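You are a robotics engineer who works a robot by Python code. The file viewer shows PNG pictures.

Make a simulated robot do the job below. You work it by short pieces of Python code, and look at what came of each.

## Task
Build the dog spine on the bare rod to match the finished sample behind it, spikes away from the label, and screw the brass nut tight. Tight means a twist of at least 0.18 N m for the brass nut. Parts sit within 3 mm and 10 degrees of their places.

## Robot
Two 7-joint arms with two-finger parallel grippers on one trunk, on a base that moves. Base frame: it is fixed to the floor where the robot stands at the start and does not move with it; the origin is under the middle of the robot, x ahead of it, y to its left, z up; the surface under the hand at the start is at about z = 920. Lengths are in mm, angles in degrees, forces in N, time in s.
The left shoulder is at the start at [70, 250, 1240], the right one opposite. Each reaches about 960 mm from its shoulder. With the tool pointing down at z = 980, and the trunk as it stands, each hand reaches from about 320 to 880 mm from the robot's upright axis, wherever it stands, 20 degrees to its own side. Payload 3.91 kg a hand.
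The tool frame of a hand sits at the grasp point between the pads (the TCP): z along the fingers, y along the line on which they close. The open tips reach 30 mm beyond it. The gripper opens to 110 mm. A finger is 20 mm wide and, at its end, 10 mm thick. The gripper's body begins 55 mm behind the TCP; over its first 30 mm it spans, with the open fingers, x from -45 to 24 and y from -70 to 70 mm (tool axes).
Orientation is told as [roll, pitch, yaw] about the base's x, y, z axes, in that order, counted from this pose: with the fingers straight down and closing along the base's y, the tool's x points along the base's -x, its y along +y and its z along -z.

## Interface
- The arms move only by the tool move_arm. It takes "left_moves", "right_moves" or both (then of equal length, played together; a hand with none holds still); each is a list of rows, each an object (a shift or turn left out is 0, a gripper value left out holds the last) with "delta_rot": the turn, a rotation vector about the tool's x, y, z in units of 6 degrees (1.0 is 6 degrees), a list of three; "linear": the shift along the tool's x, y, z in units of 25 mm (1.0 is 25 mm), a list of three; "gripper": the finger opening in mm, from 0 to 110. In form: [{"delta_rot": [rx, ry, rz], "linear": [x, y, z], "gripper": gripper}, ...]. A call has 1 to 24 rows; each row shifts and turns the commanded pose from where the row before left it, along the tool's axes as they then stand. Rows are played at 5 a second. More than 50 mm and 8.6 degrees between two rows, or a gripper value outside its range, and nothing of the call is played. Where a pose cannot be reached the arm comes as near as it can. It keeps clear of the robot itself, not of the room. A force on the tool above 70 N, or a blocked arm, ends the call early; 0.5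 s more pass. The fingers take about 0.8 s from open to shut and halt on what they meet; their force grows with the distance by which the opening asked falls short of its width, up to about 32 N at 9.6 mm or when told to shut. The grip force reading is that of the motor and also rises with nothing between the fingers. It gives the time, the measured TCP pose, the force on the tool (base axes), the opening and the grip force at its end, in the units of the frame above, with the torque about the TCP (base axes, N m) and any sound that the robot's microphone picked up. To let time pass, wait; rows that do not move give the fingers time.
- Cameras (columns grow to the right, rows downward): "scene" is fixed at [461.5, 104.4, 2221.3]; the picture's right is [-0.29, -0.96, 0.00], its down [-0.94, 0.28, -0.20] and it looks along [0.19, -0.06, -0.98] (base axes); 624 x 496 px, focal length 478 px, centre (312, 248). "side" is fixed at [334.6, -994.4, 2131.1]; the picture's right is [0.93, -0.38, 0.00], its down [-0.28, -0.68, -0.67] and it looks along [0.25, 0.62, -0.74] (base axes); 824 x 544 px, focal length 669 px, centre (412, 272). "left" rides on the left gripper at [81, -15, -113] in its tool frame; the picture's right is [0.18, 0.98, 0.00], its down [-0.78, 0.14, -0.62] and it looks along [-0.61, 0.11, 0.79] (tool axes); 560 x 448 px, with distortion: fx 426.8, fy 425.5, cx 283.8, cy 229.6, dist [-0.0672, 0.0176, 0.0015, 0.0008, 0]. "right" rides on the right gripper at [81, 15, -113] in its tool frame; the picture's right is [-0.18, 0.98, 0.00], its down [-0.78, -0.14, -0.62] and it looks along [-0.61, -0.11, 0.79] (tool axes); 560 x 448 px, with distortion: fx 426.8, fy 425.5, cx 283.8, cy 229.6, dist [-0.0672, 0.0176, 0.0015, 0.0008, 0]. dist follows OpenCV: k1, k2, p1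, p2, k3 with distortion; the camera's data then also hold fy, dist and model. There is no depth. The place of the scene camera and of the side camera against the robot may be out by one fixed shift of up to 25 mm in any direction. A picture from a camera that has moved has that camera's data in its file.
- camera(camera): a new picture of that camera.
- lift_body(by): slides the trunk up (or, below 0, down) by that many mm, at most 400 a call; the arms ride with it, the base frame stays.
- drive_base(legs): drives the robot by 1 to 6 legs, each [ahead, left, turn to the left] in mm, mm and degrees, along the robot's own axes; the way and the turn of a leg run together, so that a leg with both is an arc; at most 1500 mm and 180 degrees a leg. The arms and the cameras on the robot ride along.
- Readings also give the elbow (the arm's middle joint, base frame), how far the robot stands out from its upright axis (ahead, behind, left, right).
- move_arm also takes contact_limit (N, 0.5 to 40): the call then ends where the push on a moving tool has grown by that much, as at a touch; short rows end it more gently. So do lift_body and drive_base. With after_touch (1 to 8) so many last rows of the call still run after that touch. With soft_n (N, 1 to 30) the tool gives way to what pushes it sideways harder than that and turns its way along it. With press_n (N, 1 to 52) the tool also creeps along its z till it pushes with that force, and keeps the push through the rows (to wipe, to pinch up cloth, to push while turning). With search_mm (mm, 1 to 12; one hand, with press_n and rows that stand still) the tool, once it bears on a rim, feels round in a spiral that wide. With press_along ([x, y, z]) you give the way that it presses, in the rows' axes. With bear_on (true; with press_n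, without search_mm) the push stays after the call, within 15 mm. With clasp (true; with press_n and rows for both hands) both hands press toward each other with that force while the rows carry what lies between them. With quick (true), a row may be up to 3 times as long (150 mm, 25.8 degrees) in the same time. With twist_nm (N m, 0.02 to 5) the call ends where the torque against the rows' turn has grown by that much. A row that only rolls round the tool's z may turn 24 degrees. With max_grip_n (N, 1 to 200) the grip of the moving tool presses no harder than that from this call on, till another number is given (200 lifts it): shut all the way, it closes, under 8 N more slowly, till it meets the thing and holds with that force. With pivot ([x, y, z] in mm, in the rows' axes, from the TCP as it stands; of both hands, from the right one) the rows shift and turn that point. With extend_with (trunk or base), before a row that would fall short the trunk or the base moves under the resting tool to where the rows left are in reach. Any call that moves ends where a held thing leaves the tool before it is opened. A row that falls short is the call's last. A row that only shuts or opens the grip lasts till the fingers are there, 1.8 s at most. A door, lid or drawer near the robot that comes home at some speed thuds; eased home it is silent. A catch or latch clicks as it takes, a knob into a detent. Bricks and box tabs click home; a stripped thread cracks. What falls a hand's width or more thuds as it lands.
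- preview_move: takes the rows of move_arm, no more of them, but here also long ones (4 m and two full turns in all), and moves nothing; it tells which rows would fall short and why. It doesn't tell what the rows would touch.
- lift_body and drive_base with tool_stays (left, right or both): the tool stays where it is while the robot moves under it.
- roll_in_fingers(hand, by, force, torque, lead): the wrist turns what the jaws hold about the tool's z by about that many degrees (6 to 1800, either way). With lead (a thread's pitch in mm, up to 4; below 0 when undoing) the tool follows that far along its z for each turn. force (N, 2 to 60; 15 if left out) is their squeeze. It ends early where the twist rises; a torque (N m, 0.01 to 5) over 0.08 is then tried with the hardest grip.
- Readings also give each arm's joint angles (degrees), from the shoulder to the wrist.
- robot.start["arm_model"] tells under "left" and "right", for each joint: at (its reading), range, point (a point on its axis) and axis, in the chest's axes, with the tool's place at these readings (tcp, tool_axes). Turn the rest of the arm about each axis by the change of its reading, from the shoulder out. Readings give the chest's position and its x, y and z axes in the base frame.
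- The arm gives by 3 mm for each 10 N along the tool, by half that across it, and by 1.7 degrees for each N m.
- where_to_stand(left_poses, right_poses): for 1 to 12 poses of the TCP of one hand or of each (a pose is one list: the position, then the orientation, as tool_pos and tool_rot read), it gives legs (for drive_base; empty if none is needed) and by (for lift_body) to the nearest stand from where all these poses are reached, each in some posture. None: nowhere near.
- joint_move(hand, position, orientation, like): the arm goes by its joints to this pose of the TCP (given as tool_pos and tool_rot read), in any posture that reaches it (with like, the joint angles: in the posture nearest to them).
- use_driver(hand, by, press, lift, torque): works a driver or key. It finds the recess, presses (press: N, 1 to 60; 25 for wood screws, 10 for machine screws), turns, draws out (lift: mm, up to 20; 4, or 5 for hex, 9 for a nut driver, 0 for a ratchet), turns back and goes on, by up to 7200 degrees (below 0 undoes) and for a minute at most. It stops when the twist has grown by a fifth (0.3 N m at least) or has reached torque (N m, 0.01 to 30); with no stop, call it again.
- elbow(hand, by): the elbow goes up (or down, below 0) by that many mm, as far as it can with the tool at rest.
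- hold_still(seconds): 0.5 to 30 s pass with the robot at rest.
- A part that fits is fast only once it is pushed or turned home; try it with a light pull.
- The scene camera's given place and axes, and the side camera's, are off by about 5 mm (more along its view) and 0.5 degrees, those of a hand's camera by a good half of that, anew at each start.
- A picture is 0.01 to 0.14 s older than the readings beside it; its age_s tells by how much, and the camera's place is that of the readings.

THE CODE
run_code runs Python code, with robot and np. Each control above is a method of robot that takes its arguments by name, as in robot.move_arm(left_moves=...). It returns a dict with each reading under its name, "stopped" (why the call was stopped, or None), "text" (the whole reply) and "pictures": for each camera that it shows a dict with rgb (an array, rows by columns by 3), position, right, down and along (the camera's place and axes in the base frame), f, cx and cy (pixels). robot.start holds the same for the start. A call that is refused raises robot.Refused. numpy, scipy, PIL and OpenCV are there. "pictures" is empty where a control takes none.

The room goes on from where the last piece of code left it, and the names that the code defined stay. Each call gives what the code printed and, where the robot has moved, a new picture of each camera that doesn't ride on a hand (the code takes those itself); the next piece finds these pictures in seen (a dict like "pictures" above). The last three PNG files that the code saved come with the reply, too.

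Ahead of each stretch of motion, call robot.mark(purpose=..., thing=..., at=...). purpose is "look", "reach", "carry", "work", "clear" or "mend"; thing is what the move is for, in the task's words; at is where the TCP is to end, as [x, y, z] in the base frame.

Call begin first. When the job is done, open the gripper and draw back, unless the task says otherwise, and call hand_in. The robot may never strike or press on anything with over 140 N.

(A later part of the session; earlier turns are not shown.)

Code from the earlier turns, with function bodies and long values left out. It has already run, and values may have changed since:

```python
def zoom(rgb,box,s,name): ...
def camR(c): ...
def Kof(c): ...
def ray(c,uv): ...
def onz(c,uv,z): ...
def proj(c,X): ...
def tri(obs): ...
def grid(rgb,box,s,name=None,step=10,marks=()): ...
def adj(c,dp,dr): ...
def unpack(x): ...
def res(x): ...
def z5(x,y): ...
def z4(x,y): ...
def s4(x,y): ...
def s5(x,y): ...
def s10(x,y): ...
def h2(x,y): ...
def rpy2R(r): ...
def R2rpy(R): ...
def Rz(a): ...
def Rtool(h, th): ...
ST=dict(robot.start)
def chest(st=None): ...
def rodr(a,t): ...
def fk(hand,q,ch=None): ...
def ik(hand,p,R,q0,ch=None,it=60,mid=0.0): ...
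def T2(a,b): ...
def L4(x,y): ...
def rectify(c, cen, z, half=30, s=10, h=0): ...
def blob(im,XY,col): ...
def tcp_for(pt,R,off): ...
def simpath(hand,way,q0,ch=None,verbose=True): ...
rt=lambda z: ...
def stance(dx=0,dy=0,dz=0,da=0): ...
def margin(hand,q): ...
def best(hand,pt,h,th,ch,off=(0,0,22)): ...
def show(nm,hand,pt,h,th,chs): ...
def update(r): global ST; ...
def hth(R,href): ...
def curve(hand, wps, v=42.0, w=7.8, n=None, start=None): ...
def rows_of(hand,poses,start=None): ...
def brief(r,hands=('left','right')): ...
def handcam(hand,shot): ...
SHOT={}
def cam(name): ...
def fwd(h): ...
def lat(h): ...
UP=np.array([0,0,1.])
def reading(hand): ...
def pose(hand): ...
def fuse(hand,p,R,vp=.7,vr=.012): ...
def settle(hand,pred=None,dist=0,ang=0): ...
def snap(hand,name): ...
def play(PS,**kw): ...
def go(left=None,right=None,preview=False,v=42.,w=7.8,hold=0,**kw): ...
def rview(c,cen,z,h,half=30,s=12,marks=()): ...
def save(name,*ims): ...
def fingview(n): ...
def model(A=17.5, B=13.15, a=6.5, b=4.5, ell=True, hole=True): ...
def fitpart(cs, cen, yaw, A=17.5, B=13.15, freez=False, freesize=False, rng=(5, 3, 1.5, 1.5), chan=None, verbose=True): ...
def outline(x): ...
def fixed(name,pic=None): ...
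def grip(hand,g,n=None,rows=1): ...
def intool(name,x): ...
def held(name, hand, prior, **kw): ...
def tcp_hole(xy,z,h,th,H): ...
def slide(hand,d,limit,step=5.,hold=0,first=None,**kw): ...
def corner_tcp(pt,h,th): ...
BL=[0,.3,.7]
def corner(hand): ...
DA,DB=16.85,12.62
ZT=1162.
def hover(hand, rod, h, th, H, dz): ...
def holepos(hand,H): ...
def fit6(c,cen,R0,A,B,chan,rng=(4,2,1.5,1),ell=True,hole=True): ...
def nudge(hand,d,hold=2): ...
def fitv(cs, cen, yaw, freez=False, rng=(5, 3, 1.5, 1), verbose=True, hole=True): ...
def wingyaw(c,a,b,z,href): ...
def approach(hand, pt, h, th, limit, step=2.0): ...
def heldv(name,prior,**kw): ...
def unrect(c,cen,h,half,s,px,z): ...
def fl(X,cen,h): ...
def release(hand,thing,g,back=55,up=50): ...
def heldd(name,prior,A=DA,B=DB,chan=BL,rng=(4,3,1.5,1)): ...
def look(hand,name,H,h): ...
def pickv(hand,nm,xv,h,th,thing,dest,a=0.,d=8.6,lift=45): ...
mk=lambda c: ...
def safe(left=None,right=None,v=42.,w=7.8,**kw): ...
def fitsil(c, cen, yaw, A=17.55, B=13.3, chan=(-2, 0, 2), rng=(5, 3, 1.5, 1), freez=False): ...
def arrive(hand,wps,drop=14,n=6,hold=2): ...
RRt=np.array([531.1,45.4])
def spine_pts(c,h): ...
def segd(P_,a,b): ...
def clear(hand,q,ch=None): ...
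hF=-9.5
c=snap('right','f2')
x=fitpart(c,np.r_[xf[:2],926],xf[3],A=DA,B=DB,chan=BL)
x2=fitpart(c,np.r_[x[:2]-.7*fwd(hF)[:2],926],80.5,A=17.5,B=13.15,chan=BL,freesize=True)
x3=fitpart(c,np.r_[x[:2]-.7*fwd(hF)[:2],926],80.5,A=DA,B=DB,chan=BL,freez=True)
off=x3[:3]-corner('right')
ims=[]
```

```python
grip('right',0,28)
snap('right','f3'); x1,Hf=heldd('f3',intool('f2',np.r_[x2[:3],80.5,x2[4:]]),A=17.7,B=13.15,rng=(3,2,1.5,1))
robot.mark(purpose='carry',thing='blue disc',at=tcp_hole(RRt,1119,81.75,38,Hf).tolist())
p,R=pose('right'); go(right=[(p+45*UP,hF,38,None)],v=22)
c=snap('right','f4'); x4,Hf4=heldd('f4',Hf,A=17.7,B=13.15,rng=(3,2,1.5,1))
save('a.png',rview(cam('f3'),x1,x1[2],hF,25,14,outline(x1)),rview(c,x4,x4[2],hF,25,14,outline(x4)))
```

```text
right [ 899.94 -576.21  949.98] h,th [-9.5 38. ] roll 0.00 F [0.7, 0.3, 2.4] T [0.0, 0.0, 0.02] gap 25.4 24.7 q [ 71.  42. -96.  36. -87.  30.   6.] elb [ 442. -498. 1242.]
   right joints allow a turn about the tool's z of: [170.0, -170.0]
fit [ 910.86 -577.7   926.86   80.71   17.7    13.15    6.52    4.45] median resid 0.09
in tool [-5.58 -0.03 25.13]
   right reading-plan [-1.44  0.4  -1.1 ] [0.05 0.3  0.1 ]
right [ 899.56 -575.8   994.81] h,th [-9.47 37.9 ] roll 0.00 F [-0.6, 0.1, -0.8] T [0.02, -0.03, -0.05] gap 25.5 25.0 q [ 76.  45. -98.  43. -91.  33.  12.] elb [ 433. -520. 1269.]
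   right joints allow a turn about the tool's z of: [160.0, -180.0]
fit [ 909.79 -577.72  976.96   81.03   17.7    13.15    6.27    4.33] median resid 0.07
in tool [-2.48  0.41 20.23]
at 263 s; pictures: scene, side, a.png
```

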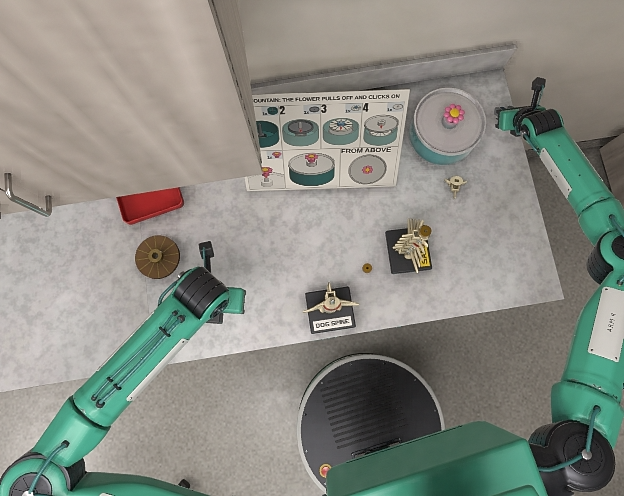

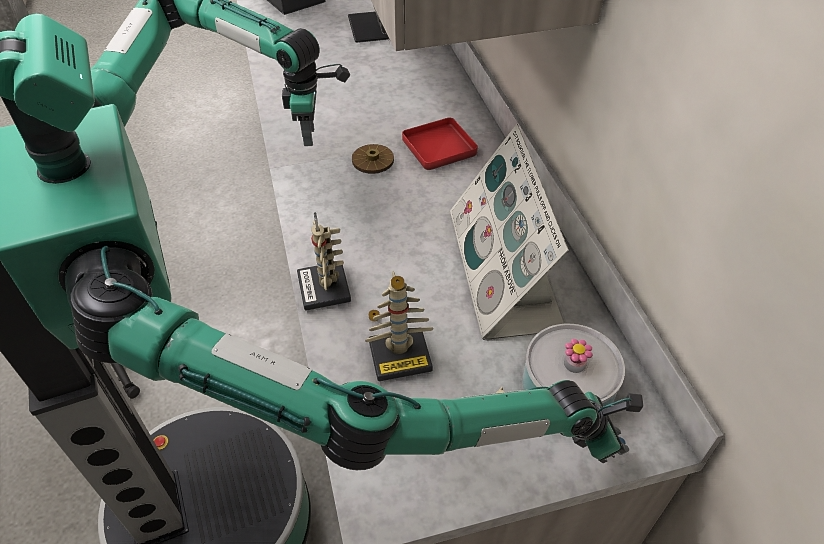

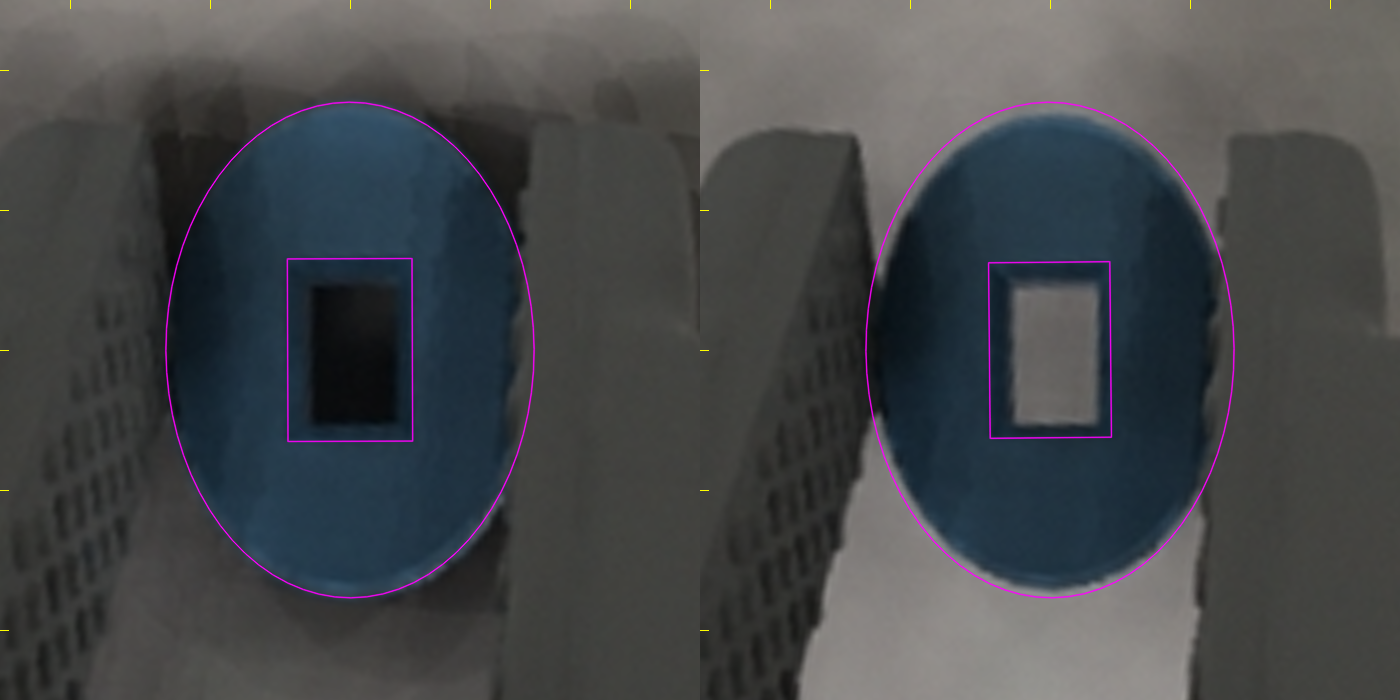

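```python
hp=holepos('right',Hf); save('b.png',rview(cam('f4'),hp,hp[2],hF,25,14,[hp]))
hov=tcp_hole(RRt,ZT+11,81.75,38,Hf); print(hov)
wps=[((840,-570,1060),0,38,None),((700,-510,1130),22,38,None),((545,-320,1205),52,38,None),((515,-120,1222),76,38,None),(hov+14*UP,81.75,38,None)]
ps=curve('right',wps); print(len(ps))
k=int(np.ceil(len(ps)/24)); print(robot.preview_move(right_moves=rows_of('right',ps[::-1][::k][::-1]))['text'])
for p_,R_,g_ in ps: print(np.round(p_),np.round(hth(R_,40),0))
```

```text
[ 529.54   34.44 1196.24]
23
every row is in reach
[ 890. -575. 1007.] [-8. 38.]
[ 864. -573. 1038.] [-4. 38.]
[ 834. -569. 1064.] [ 1. 38.]
[ 800. -560. 1084.] [ 6. 38.]
[ 766. -546. 1101.] [11. 38.]
[ 732. -529. 1115.] [17. 38.]
[ 700. -510. 1130.] [22. 38.]
[ 670. -488. 1145.] [27. 38.]
[ 641. -463. 1158.] [32. 38.]
[ 615. -436. 1171.] [36. 38.]
[ 590. -406. 1183.] [40. 38.]
[ 568. -373. 1193.] [45. 38.]
[ 551. -338. 1202.] [50. 38.]
[ 540. -300. 1208.] [55. 38.]
[ 531. -261. 1213.] [60. 38.]
[ 524. -221. 1217.] [66. 38.]
[ 518. -182. 1220.] [71. 38.]
[ 515. -141. 1222.] [75. 38.]
[ 515. -101. 1222.] [77. 38.]
[ 517.  -61. 1220.] [79. 38.]
[ 521.  -21. 1217.] [81. 38.]
[ 527.   19. 1212.] [82. 38.]
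[ 530.   34. 1210.] [82. 38.]
at 263 s; pictures: scene, side, b.png
```

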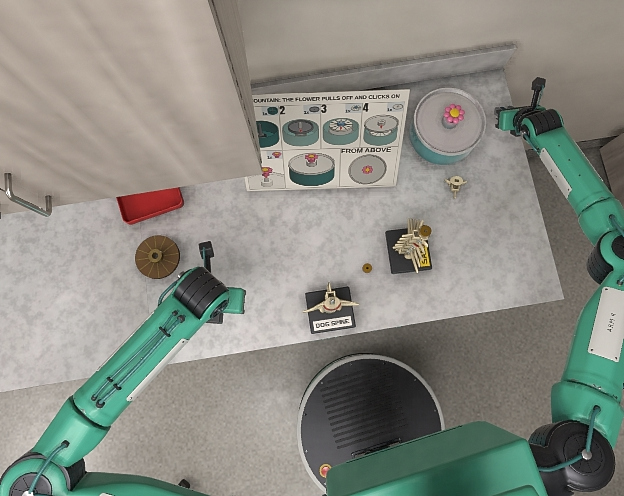

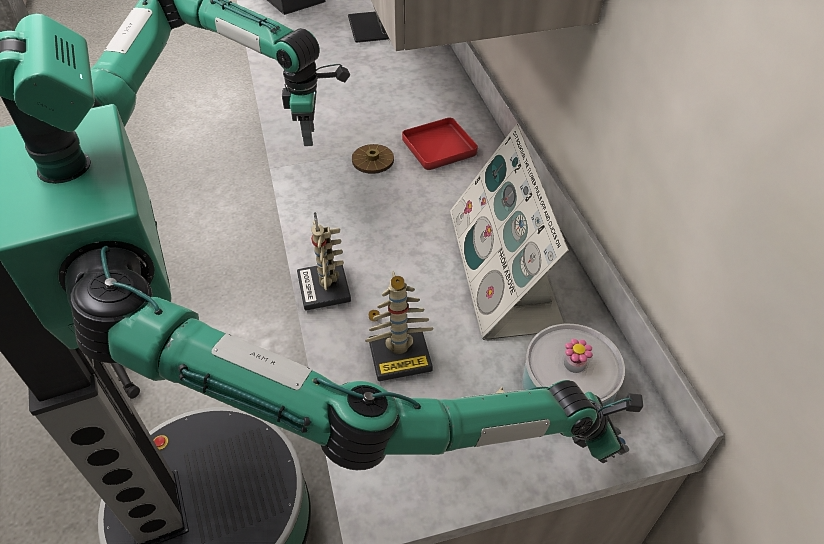

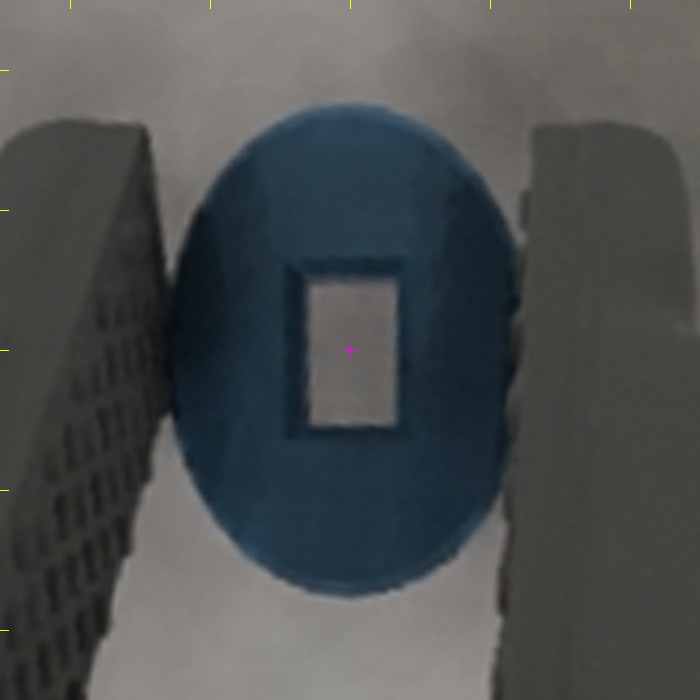

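```python
r=arrive('right',wps)
U=look('right','f5',Hf,81.75)
```

```text
right reading-plan [-1.94  1.06 -0.14] [-0.11 -0.06 -0.11]
right [ 528.61   34.95 1196.17] h,th [81.68 37.93] roll 0.05 F [-0.1, 0.3, -1.2] T [-0.02, -0.04, 0.01] gap 25.2 24.8 q [ 93.  33. -92. 124. -96.  51.  12.] elb [ 493. -453. 1363.]
   right joints allow a turn about the tool's z of: [160.0, -180.0]
hole [ 529.97   45.79 1172.95] cam [-18.7  -18.16] 161.4060217258325
at 270 s; pictures: scene, side, a.png
```

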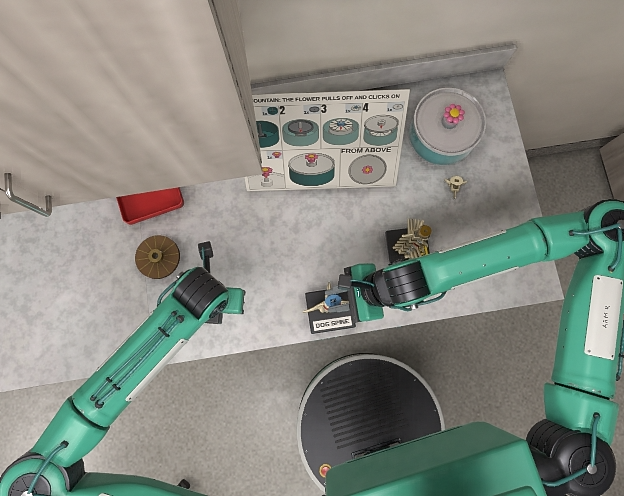

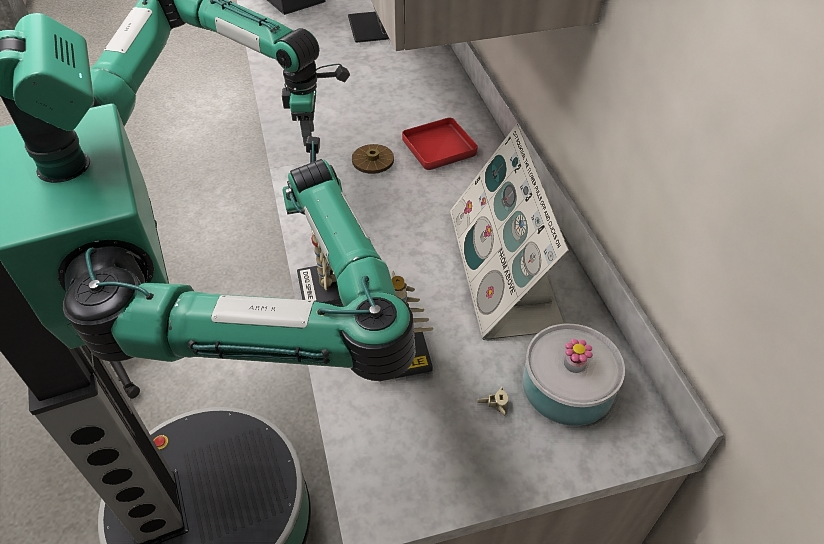

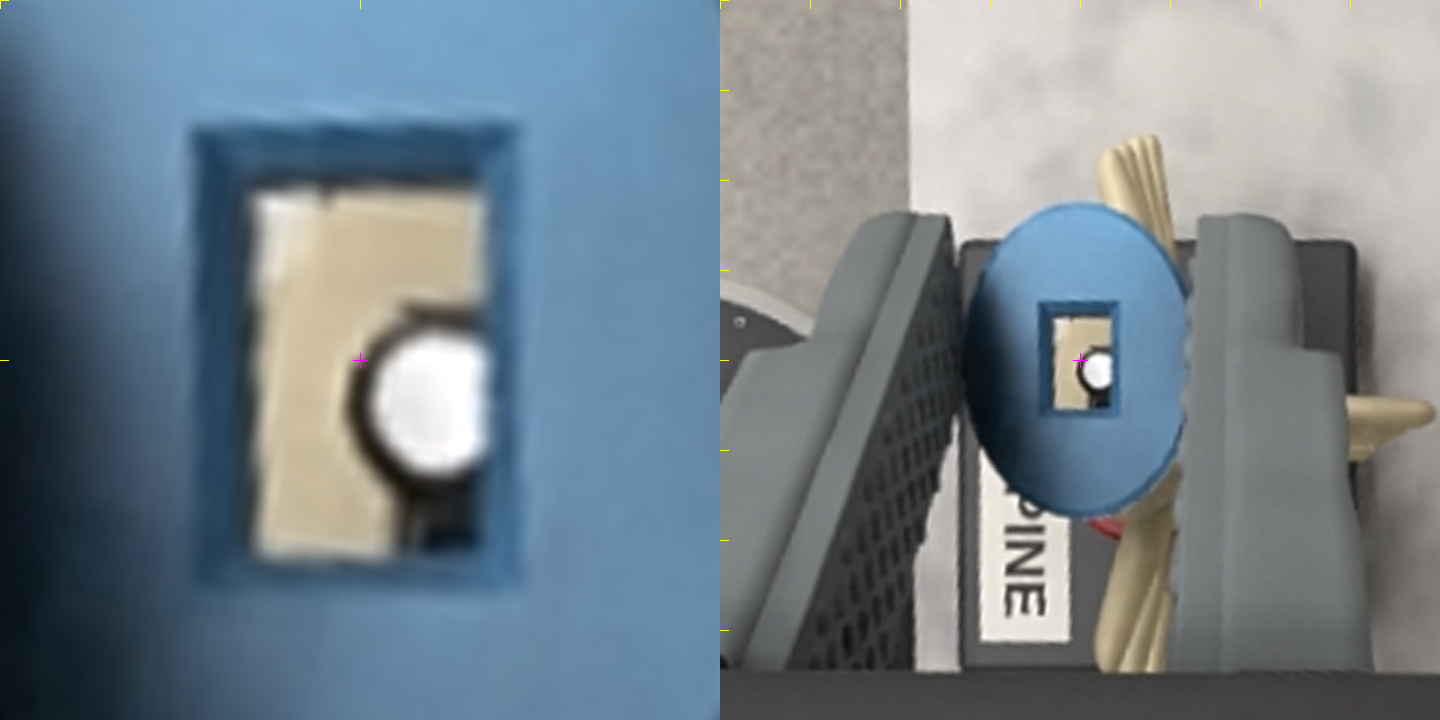

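```python
hp=holepos('right',Hf); d=U((438,402),ZT)-U((357,358),hp[2]); print('tip-hole',d)
cor=.85*(d[0]*fwd(81.75)+d[1]*lat(81.75)); print(cor)
r=slide('right',[0,0,1155-hp[2]],2.5,step=3,hold=2,first=cor)
U=look('right','f6',Hf,81.75)
```

```text
tip-hole [-0.03 -1.17]
[ 0.98 -0.17 -0.  ]
   right reading-plan [0.65 0.31 1.34] [-0.05 -0.1  -0.1 ]
right [ 529.52   34.77 1178.6 ] h,th [81.64 37.92] roll 0.10 F [1.4, 1.1, -0.4] T [-0.01, -0.05, 0.01] gap 25.2 25.3 q [ 91.  33. -94. 124. -98.  50.  12.] elb [ 492. -450. 1350.]
   right joints allow a turn about the tool's z of: [160.0, -180.0]
hole [ 531.03   45.56 1155.46] cam [-18.67 -18.03] 161.42404020898994
at 272 s; pictures: scene, side, a.png
```

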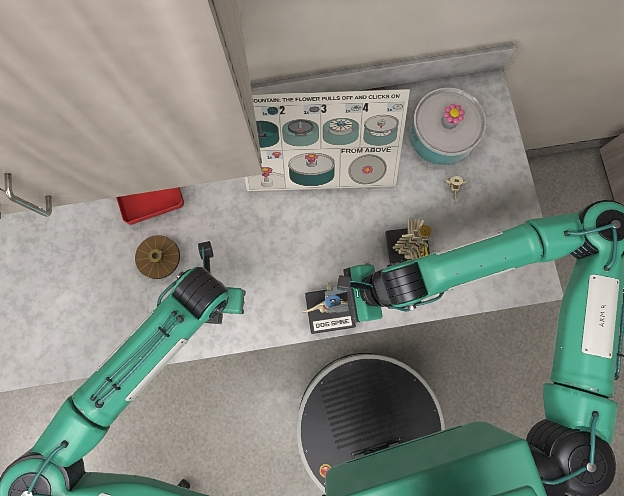

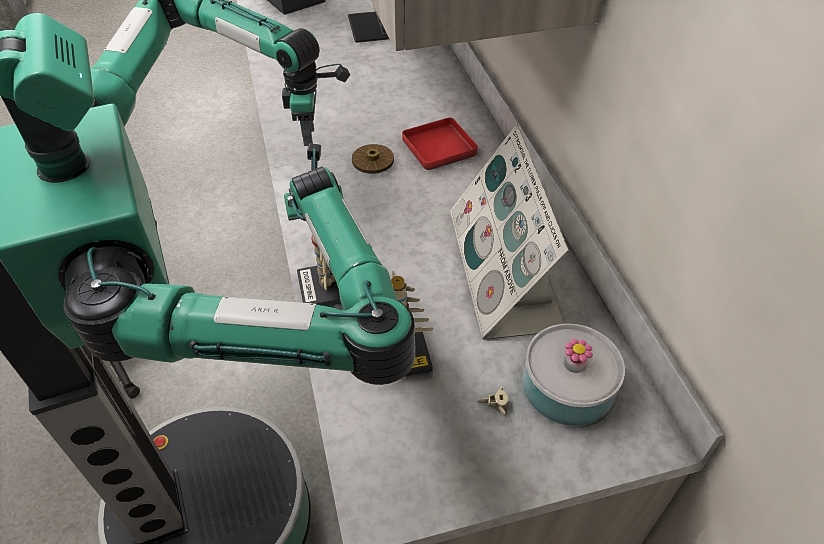

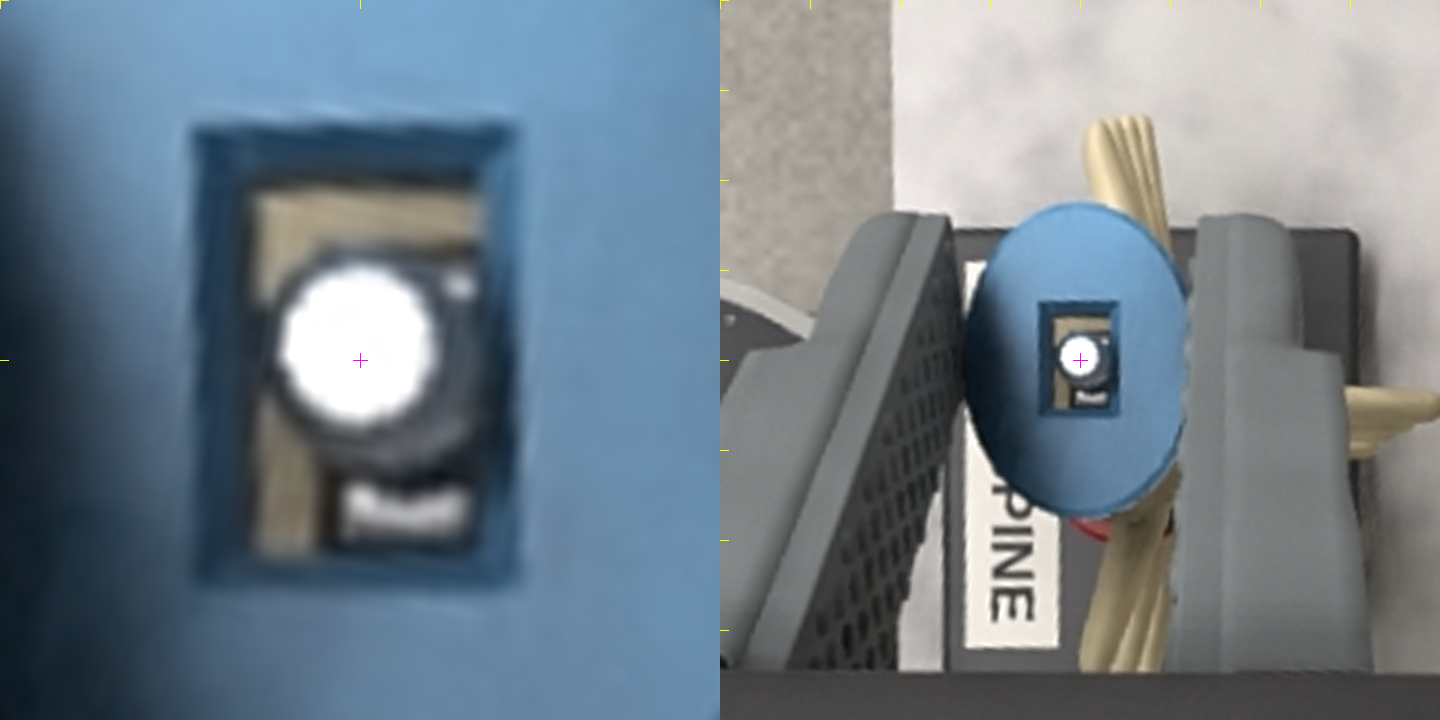

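```python
hp=holepos('right',Hf); d=U((357,343),ZT)-U((357,357),hp[2]); print('tip-hole',d)
cor=.9*(d[0]*fwd(81.75)+d[1]*lat(81.75)); print(cor)
r=slide('right',[0,0,1137-hp[2]],3.5,step=3,hold=1,first=cor)
if not r.get('stopped'):
    r=slide('right',[0,0,1115-holepos('right',Hf)[2]],7,step=3)
U=look('right','f7',Hf,81.75)
```

```text
tip-hole [-0.39 -0.73]
[ 0.6  -0.44 -0.  ]
STOPPED: stopped in row 6 (right hand): the force on the tool changed by as much as was asked; the commanded pose now lies on the row's line, as far along as the tool got
right [ 530.02   34.2  1168.9 ] h,th [81.64 37.92] roll 0.10 F [-0.1, 2.7, -0.4] T [0.07, 0.02, 0.04] gap 25.2 24.9 q [  91.   33.  -95.  124. -100.   49.   12.] elb [ 488. -454. 1346.]
   right joints allow a turn about the tool's z of: [160.0, -180.0] | stopped in row 6 (right hand): the force on the tool changed by as much as was asked; the commanded pose now lies on the row's line, as far along as the tool got
hole [ 531.37   44.95 1145.48] cam [-18.67 -18.03] 161.42404020898994
at 274 s; pictures: scene, side, a.png
```

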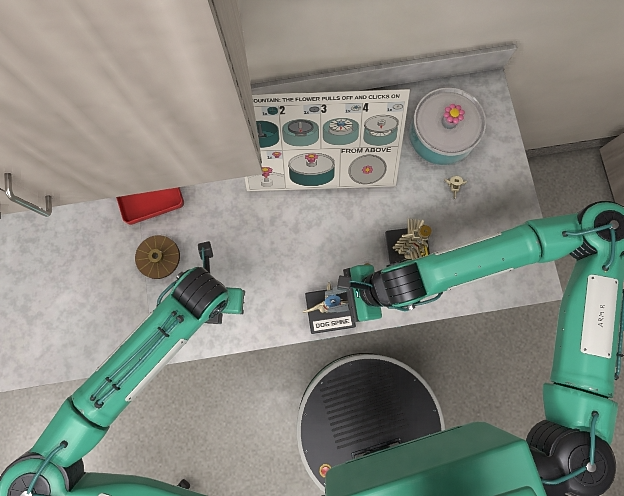

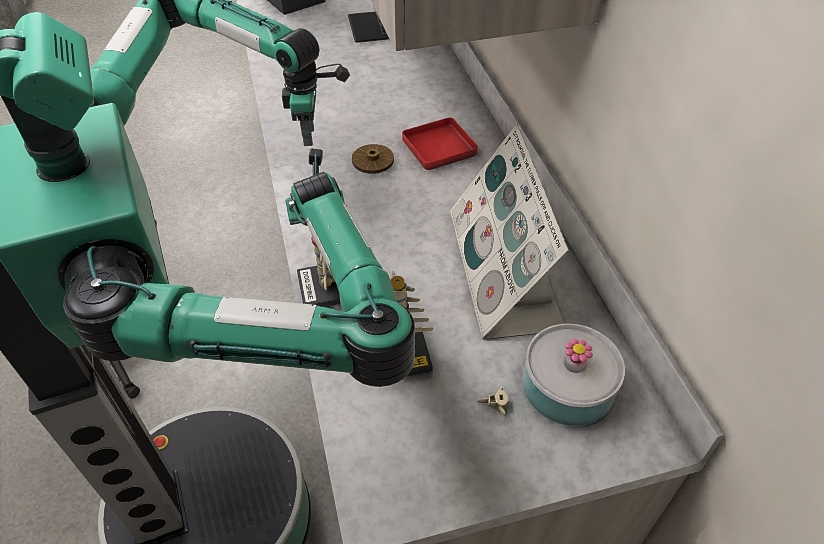

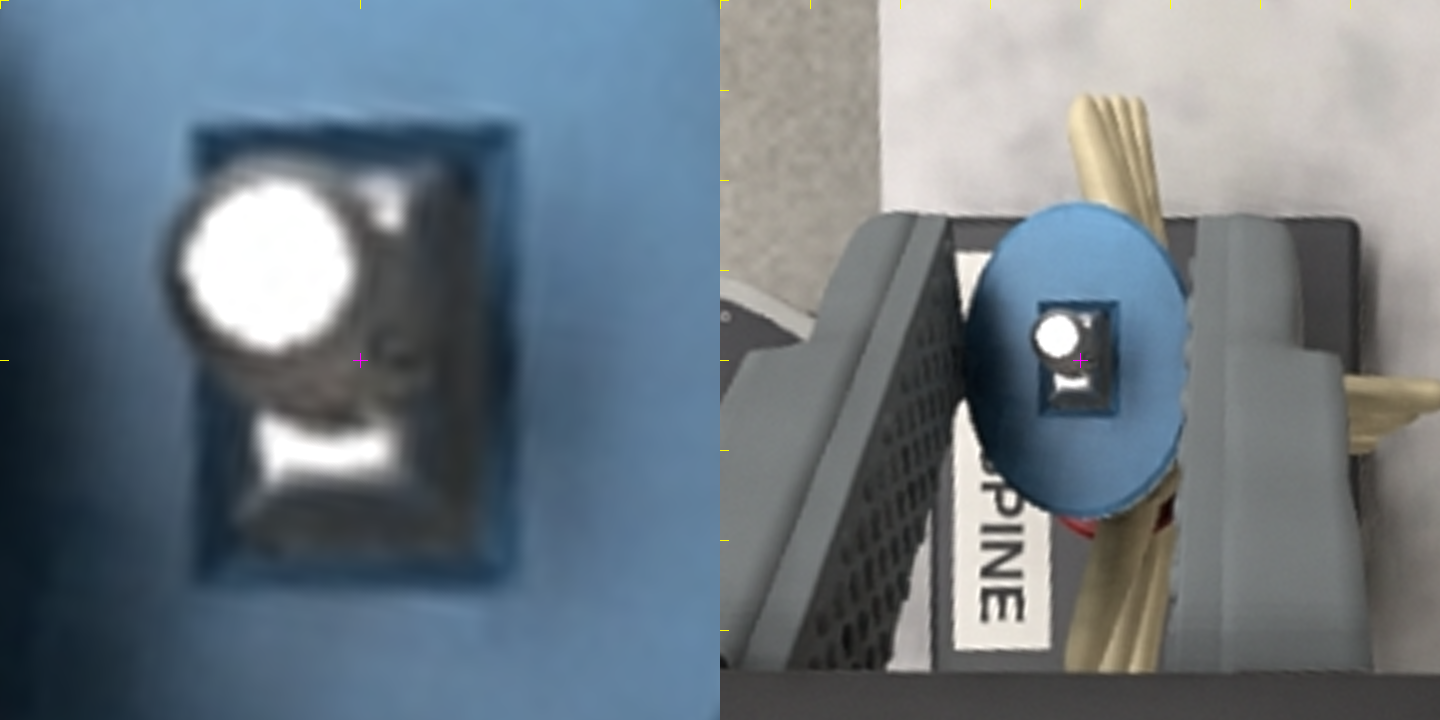

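```python
r=slide('right',[0,0,1115-holepos('right',Hf)[2]],7,step=3,first=.7*fwd(81.75))
U=look('right','f7',Hf,81.75)
```

```text
STOPPED: stopped in row 11 (right hand): the force on the tool changed by as much as was asked; the commanded pose now lies on the row's line, as far along as the tool got
right [ 529.85   34.72 1142.8 ] h,th [81.64 37.92] roll 0.10 F [-2.9, 0.2, -1.0] T [0.04, 0.1, 0.01] gap 25.2 25.3 q [  88.   33.  -96.  123. -103.   48.   12.] elb [ 496. -450. 1330.]
   right joints allow a turn about the tool's z of: [170.0, -260.0] | stopped in row 11 (right hand): the force on the tool changed by as much as was asked; the commanded pose now lies on the row's line, as far along as the tool got
hole [ 531.85   45.11 1119.6 ] cam [-18.67 -18.03] 161.42404020898994
at 277 s; pictures: scene, side, a.png
```

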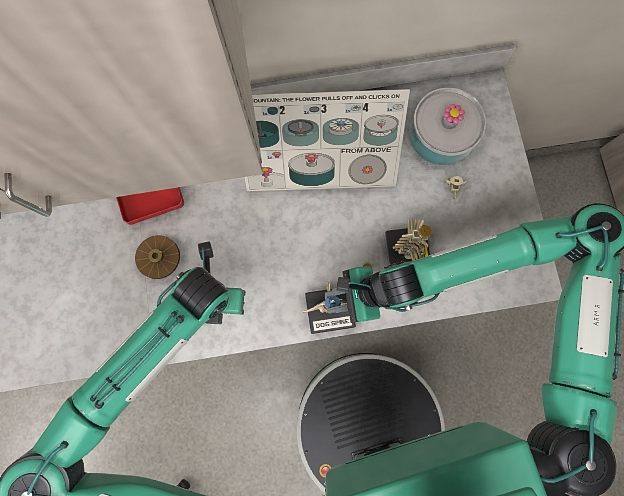

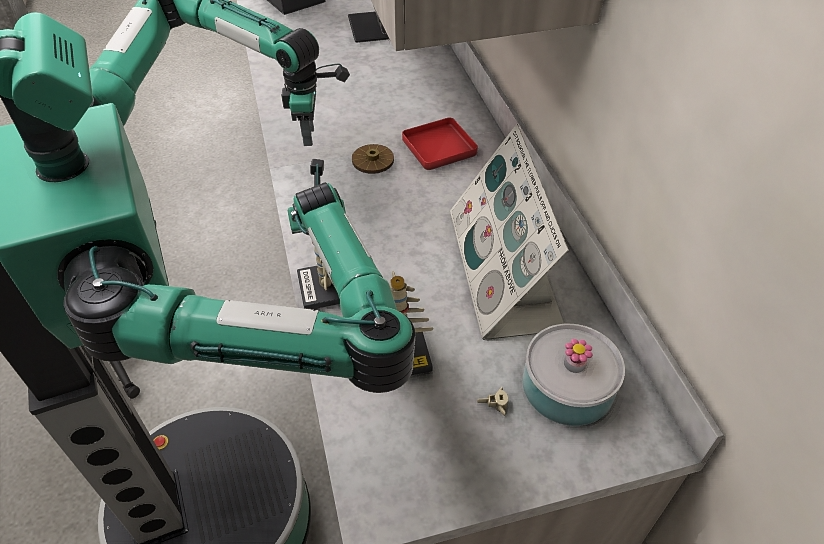

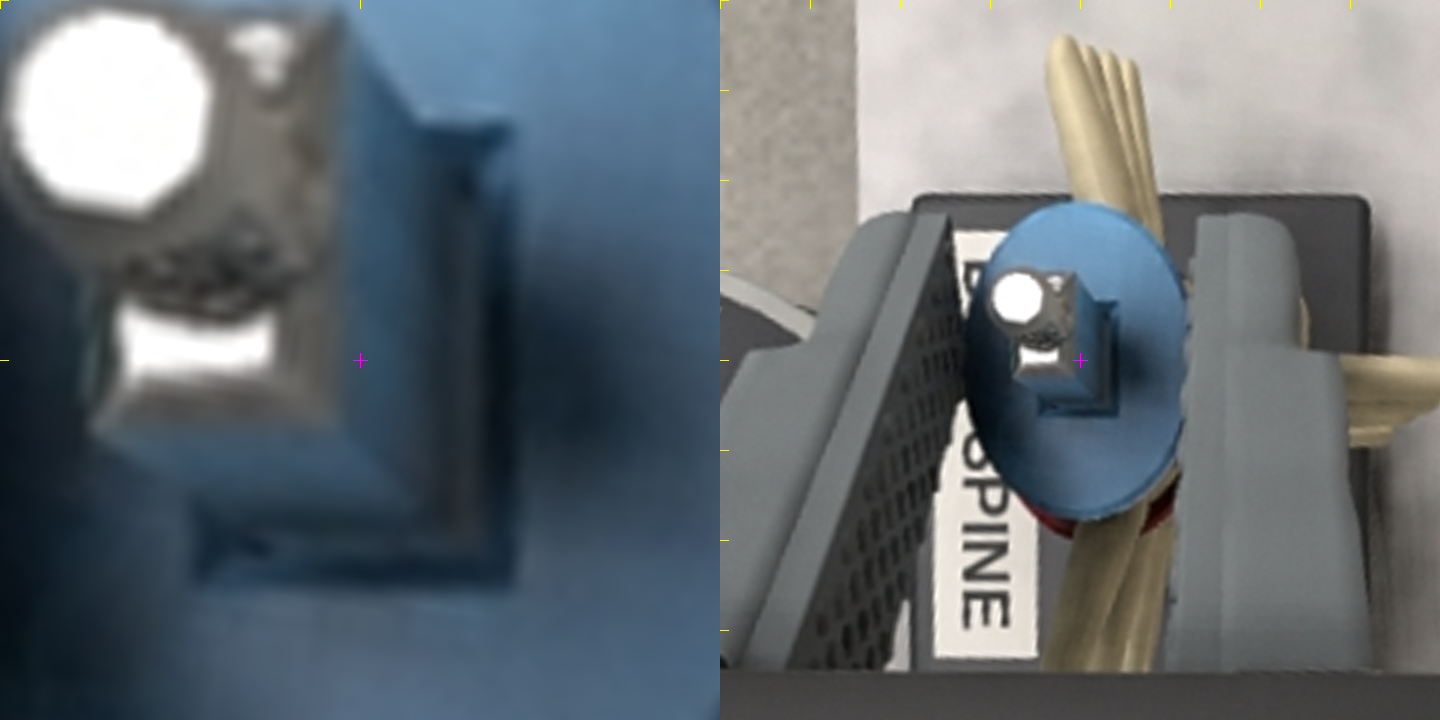

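```python
for nm in ['v3a','v3b','v3c','v4a2','v4b','v4c','v4d','v4e','v4f']:
    s=SHOT[nm]; cz=s['p']+s['R']@np.array([-10,0,30.]); print(nm,s['hand'],'corner',cz,'gap',s['gap'],'h,th',np.round(hth(s['R'],0),1))
save('a.png',SHOT['v4b']['rgb'],SHOT['v4c']['rgb'],SHOT['v4f']['rgb'])
```

```text
v3a right corner [ 623.42 -424.33  968.76] gap 51.5 h,th [-10.   30.9]
v3b right corner [ 626.5  -421.21  940.31] gap 51.5 h,th [-9.8 31. ]
v3c right corner [ 626.46 -421.54  940.49] gap 32.7 h,th [-9.8 31. ]
v4a2 left corner [630.91 244.12 959.93] gap 52.1 h,th [132.6  31. ]
v4b left corner [631.03 243.03 940.15] gap 51.9 h,th [132.5  31. ]
v4c left corner [631.14 242.96 940.16] gap 33.1 h,th [132.5  31. ]
v4d left corner [631.34 242.9  985.53] gap 33.1 h,th [132.4  31. ]
v4e left corner [ 528.5    45.45 1185.83] gap 33.1 h,th [-7.  30.9]
v4f left corner [ 529.37   45.46 1133.58] gap 33.1 h,th [-7.  30.9]
at 277 s; pictures: a.png
```

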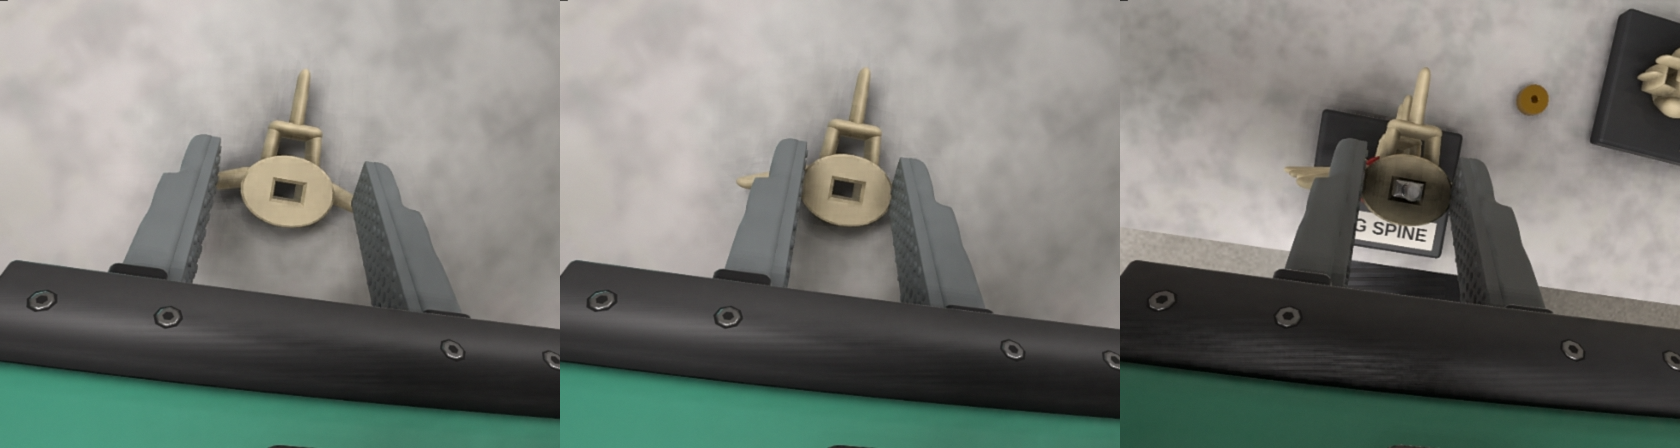

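```python
V5=np.array([766,-394,948.8])
p,R=pose('right'); q0=p-45*fwd(81.75)+50*UP
hovV=corner_tcp(V5+[0,0,20],-21,31); print(q0,hovV)
wpsV=[(q0,81.75,38,None),((522,-130,1218),70,36,52),((560,-300,1200),35,33,None),((680,-385,1095),-5,31,None),(hovV+14*UP,-21,31,None)]
ps=curve('right',wpsV); print(len(ps)); k=int(np.ceil(len(ps)/24))
print(robot.preview_move(right_moves=rows_of('right',ps[::-1][::k][::-1]))['text'])
for p_,R_,g_ in ps: print(np.round(p_),np.round(hth(R_,40),0))
```

```text
[ 523.78  -10.35 1192.86] [ 759.58 -391.53  999.67]
19
every row is in reach
[ 528.   26. 1157.] [82. 38.]
[ 524.   -0. 1187.] [82. 38.]
[ 523.  -37. 1203.] [81. 38.]
[ 522.  -77. 1212.] [77. 37.]
[ 522. -117. 1218.] [72. 36.]
[ 523. -157. 1217.] [66. 36.]
[ 529. -197. 1215.] [59. 35.]
[ 537. -235. 1212.] [52. 34.]
[ 546. -267. 1207.] [44. 34.]
[ 557. -294. 1201.] [37. 33.]
[ 571. -317. 1193.] [29. 33.]
[ 589. -337. 1179.] [22. 32.]
[ 611. -355. 1159.] [14. 32.]
[ 636. -370. 1137.] [ 7. 31.]
[ 663. -381. 1111.] [-1. 31.]
[ 692. -387. 1083.] [-8. 31.]
[ 721. -390. 1055.] [-14.  31.]
[ 748. -391. 1025.] [-19.  31.]
[ 760. -392. 1014.] [-21.  31.]
at 277 s; pictures: scene, side
```

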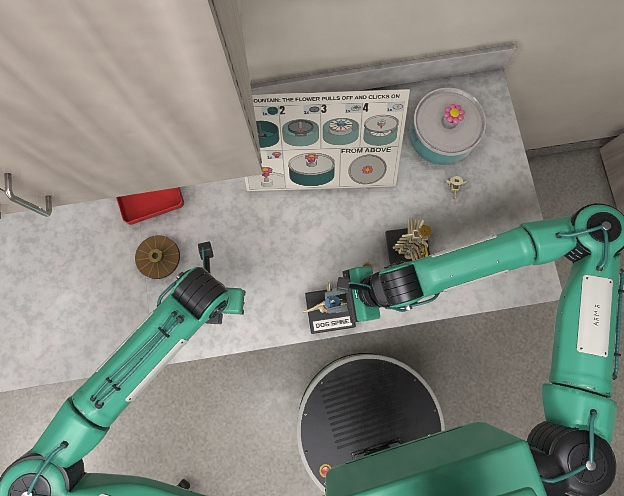

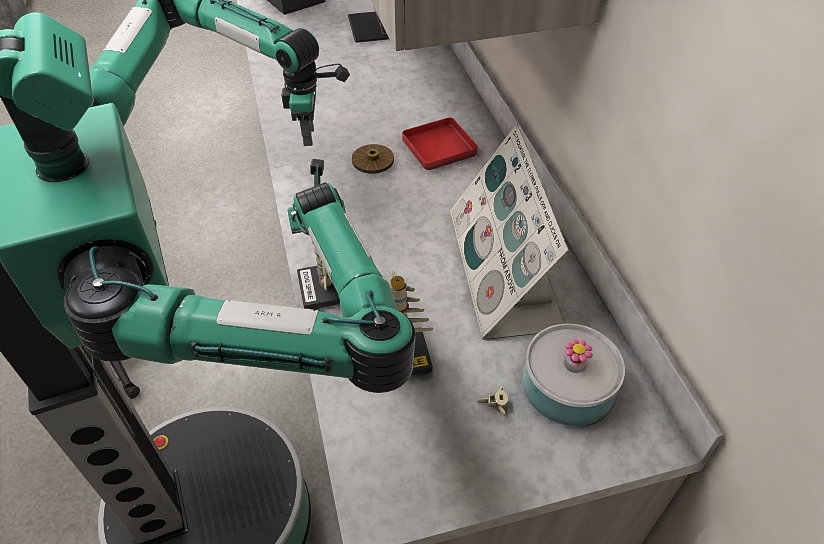

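```python
q=np.array(ST['right_joints']) if 'right_joints' in ST else None
print([k for k in ST.keys()])
def chk(hand,ps,q):
    out=[]
    for p_,R_,g_ in ps:
        q,ep,er,pts=ik(hand,p_,R_,q); cl=clear(hand,q); out.append(q)
        print(np.round(p_),'q',np.round(q),'ours',cl[0].min(),'sample',cl[1].min(),cl[1].argmin(),'elb',np.round(pts[3]),'err %.1f'%ep)
    return out
key=[k for k in ST.keys() if 'joint' in k and k.startswith('right')]; print(key)
```

```text
['stopped', 'text', 't', 'left_tool_pos', 'left_tool_rot', 'left_ft_force', 'left_wrist_torque', 'left_finger_gap', 'left_grip_force', 'left_joint angles', 'left_elbow', 'right_tool_pos', 'right_tool_rot', 'right_ft_force', 'right_wrist_torque', 'right_finger_gap', 'right_grip_force', 'right_joint angles', 'right_elbow', 'trunk travel left (down, up)', 'robot x, y, heading', 'stands out', 'chest position', 'chest axes', 'pictures', 'arm_model', 'taken', "left joints allow a turn about the tool's z of", "right joints allow a turn about the tool's z of", 'left_mean force', 'right_mean force', 'stopped in row 9 (left hand)', 'stopped in row 21 (left hand)', 'stopped in row 16 (left hand)', 'stopped in row 10 (right hand)', 'stopped in row 3 (right hand)', 'stopped in row 22 (right hand)', 'stopped in row 6 (left hand)', 'stopped in row 11 (left hand)', 'stopped in row 23 (left hand)', 'left hand out of reach, approached as far as the arm can', 'stopped in row 11 (right hand)', 'stopped in row 6 (right hand)']
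['right_joint angles', "right joints allow a turn about the tool's z of"]
at 277 s; pictures: none, as the robot has not moved
```

```python
qs=chk('right',ps+[(corner_tcp(V5-[0,0,9],-21,31),Rtool(-21,31),None)],np.array(ST['right_joint angles']))
```

```text
[ 528.   26. 1157.] q [  89.   34.  -95.  124. -100.   48.   10.] ours 57.0 sample 117.0 4 elb [ 488. -458. 1336.] err 0.0
[ 524.   -0. 1187.] q [ 92.  39. -93. 126. -95.  50.   7.] ours 97.0 sample 116.0 4 elb [ 470. -484. 1354.] err 0.0
[ 523.  -37. 1203.] q [ 94.  45. -92. 129. -90.  51.   4.] ours 132.0 sample 107.0 4 elb [ 443. -518. 1361.] err 0.0
[ 522.  -77. 1212.] q [ 95.  51. -92. 131. -89.  52.   4.] ours 164.0 sample 94.0 4 elb [ 411. -549. 1366.] err 0.0
[ 522. -117. 1218.] q [ 96.  58. -92. 133. -88.  54.   5.] ours 193.0 sample 93.0 4 elb [ 375. -577. 1368.] err 0.0
[ 523. -157. 1217.] q [ 97.  64. -92. 135. -88.  55.   6.] ours 219.0 sample 105.0 4 elb [ 337. -600. 1365.] err 0.0
[ 529. -197. 1215.] q [ 97.  70. -93. 135. -90.  57.   7.] ours 241.0 sample 120.0 4 elb [ 301. -618. 1362.] err 0.0
[ 537. -235. 1212.] q [ 97.  75. -93. 135. -92.  58.  10.] ours 263.0 sample 134.0 4 elb [ 270. -630. 1358.] err 0.0
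[ 546. -267. 1207.] q [ 97.  78. -94. 134. -94.  59.  14.] ours 281.0 sample 142.0 4 elb [ 248. -636. 1355.] err 0.0
[ 557. -294. 1201.] q [ 97.  80. -94. 133. -98.  59.  19.] ours 297.0 sample 143.0 4 elb [ 235. -640. 1353.] err 0.0
[ 571. -317. 1193.] q [  96.   81.  -95.  131. -102.   60.   25.] ours 310.0 sample 134.0 4 elb [ 231. -640. 1351.] err 0.0
[ 589. -337. 1179.] q [  95.   80.  -96.  129. -106.   60.   31.] ours 322.0 sample 119.0 4 elb [ 236. -639. 1349.] err 0.0
[ 611. -355. 1159.] q [  93.   78.  -97.  125. -111.   60.   39.] ours 332.0 sample 107.0 4 elb [ 248. -636. 1346.] err 0.0
[ 636. -370. 1137.] q [  91.   75.  -98.  121. -116.   60.   46.] ours 333.0 sample 104.0 4 elb [ 267. -631. 1342.] err 0.0
[ 663. -381. 1111.] q [  89.   72.  -99.  116. -120.   60.   54.] ours 335.0 sample 107.0 4 elb [ 292. -622. 1337.] err 0.0
[ 692. -387. 1083.] q [  86.   67. -100.  110. -124.   60.   62.] ours 336.0 sample 101.0 4 elb [ 321. -609. 1328.] err 0.0
[ 721. -390. 1055.] q [  84.   62. -101.  103. -127.   60.   68.] ours 336.0 sample 96.0 4 elb [ 350. -593. 1317.] err 0.0
[ 748. -391. 1025.] q [  81.   57. -101.   96. -128.   59.   73.] ours 332.0 sample 83.0 2 elb [ 377. -574. 1304.] err 0.0
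[ 760. -392. 1014.] q [  80.   55. -101.   93. -129.   59.   75.] ours 330.0 sample 81.0 2 elb [ 388. -566. 1298.] err 0.0
[ 760. -392.  971.] q [  77.   53. -102.   90. -132.   55.   77.] ours 320.0 sample 81.0 2 elb [ 394. -558. 1280.] err 0.0
at 277 s; pictures: none, as the robot has not moved
```

```python
robot.mark(purpose='clear',thing='blue disc',at=q0.tolist())
grip('right',46)
go(right=[(q0,81.75,38,None)],v=30)
robot.mark(purpose='reach',thing='smallest vertebra',at=corner_tcp(V5-[0,0,8.6],-21,31).tolist())
r=arrive('right',wpsV[1:],n=3,hold=1)
c=snap('right','v5a'); xv=fitv(c,V5,159); xv=fitv(c,xv[:3],xv[3])
save('a.png',rview(c,xv,xv[2],-21,50,8,outline(xv))); save('b.png',c['rgb'])
```

```text
right [ 530.23   34.18 1142.86] h,th [81.64 37.92] roll 0.10 F [-0.2, 0.2, -0.2] T [-0.01, 0.01, 0.04] gap 46.1 0.1 q [  88.   33.  -96.  123. -103.   48.   12.] elb [ 496. -450. 1330.]
   right joints allow a turn about the tool's z of: [170.0, -260.0]
   right reading-plan [-0.08 -1.25 -2.66] [0.01 0.08 0.01]
right [ 523.75  -10.76 1191.99] h,th [81.75 38.  ] roll -0.03 F [-0.5, -0.3, -0.3] T [-0.02, 0.0, 0.0] gap 46.1 0.0 q [ 92.  41. -92. 128. -94.  51.   7.] elb [ 461. -493. 1353.]
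   right joints allow a turn about the tool's z of: [160.0, -170.0]
   right reading-plan [ 1.32 -0.67 -1.47] [ 0.08 -0.03  0.25]
right [ 760.25 -391.87  998.92] h,th [-20.83  31.  ] roll -0.06 F [-0.4, 0.2, -0.4] T [0.07, 0.0, 0.02] gap 51.4 0.2 q [  78.   55. -100.   93. -130.   58.   75.] elb [ 387. -562. 1291.]
   right joints allow a turn about the tool's z of: [110.0, -260.0]
fitv [ 765.7  -395.1   948.8   157.36] resid 0.11
fitv [ 765.7  -395.09  948.8   157.48] resid 0.12
at 284 s; pictures: scene, side, a.png, b.png
```

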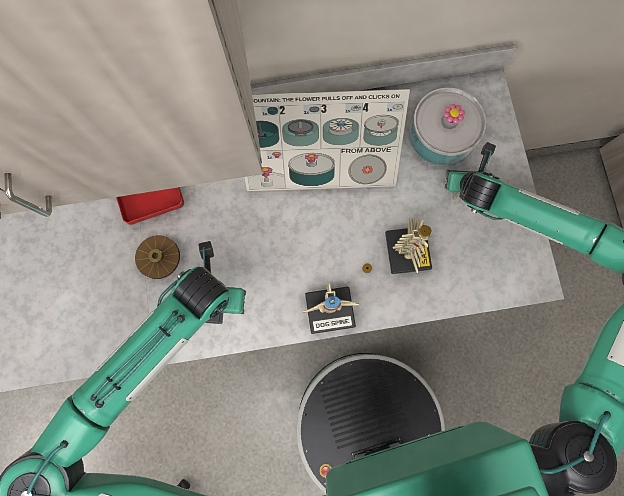

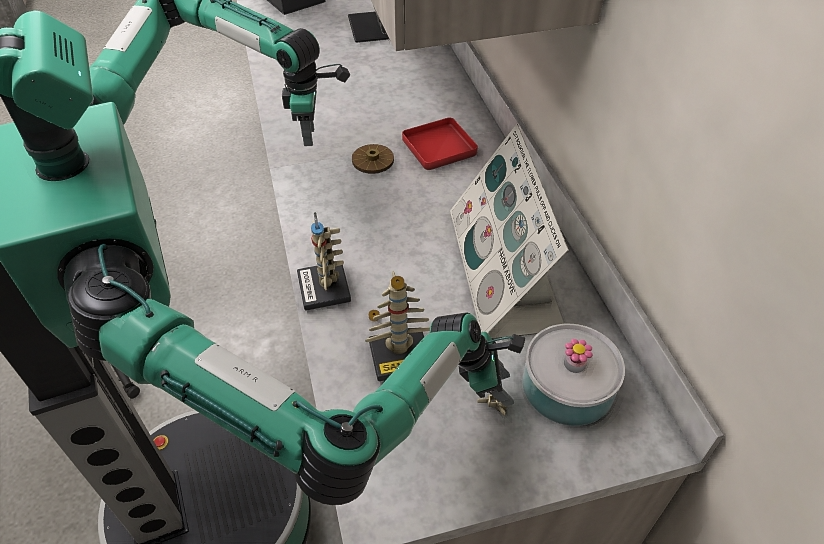

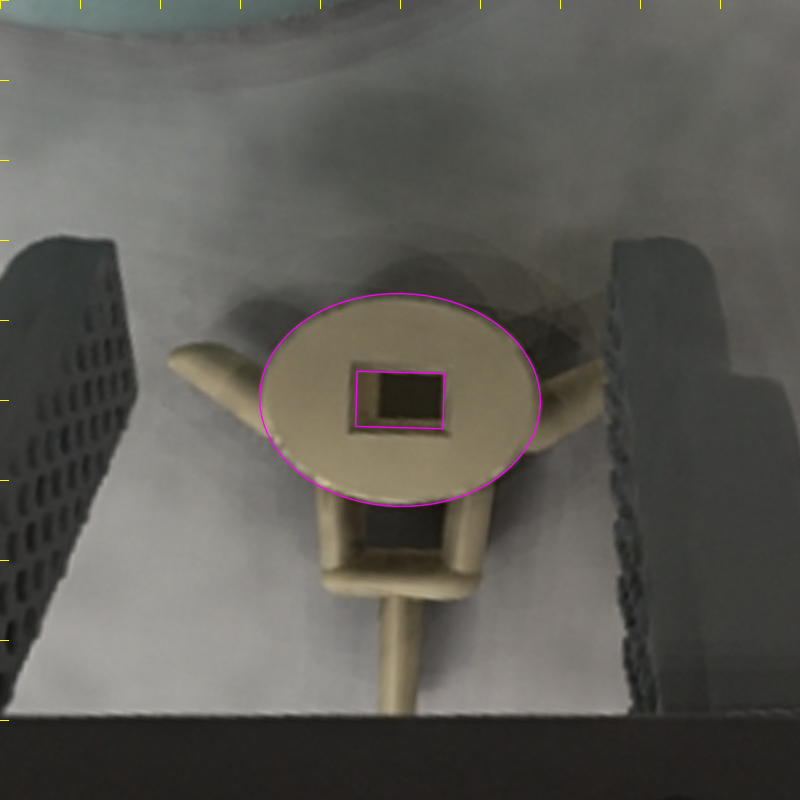

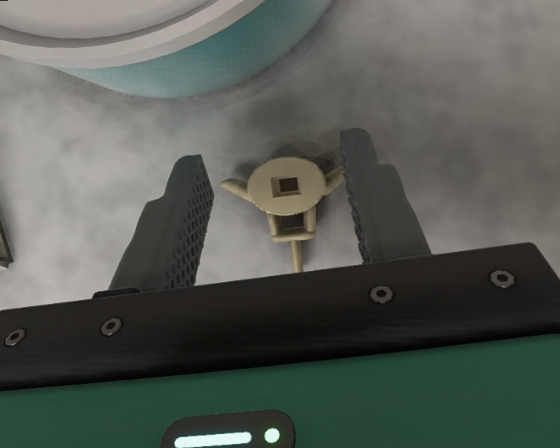

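```python
hV=-22.3
H5=pickv('right','v5',xv,hV,31,'smallest vertebra',[float(RRt[0]+6),float(RRt[1]),1169.])
```

```text
right reading-plan [-1.13  1.48 -0.57] [0.16 0.15 0.15]
right [ 759.02 -392.08  970.91] h,th [-22.24  30.92] roll -0.04 F [-0.9, -0.3, -0.3] T [-0.01, 0.03, 0.0] gap 51.4 0.1 q [  75.   54. -100.   91. -133.   57.   78.] elb [ 389. -559. 1276.]
   right joints allow a turn about the tool's z of: [130.0, -270.0]
corner [ 765.36 -394.65  940.04]
fitv [ 765.53 -395.69  945.76  -23.94] resid 0.11
part-corner 0.6219737242759033 -1.1170352345133054 5.676992544033169
at 287 s; pictures: scene, side, a.png
```

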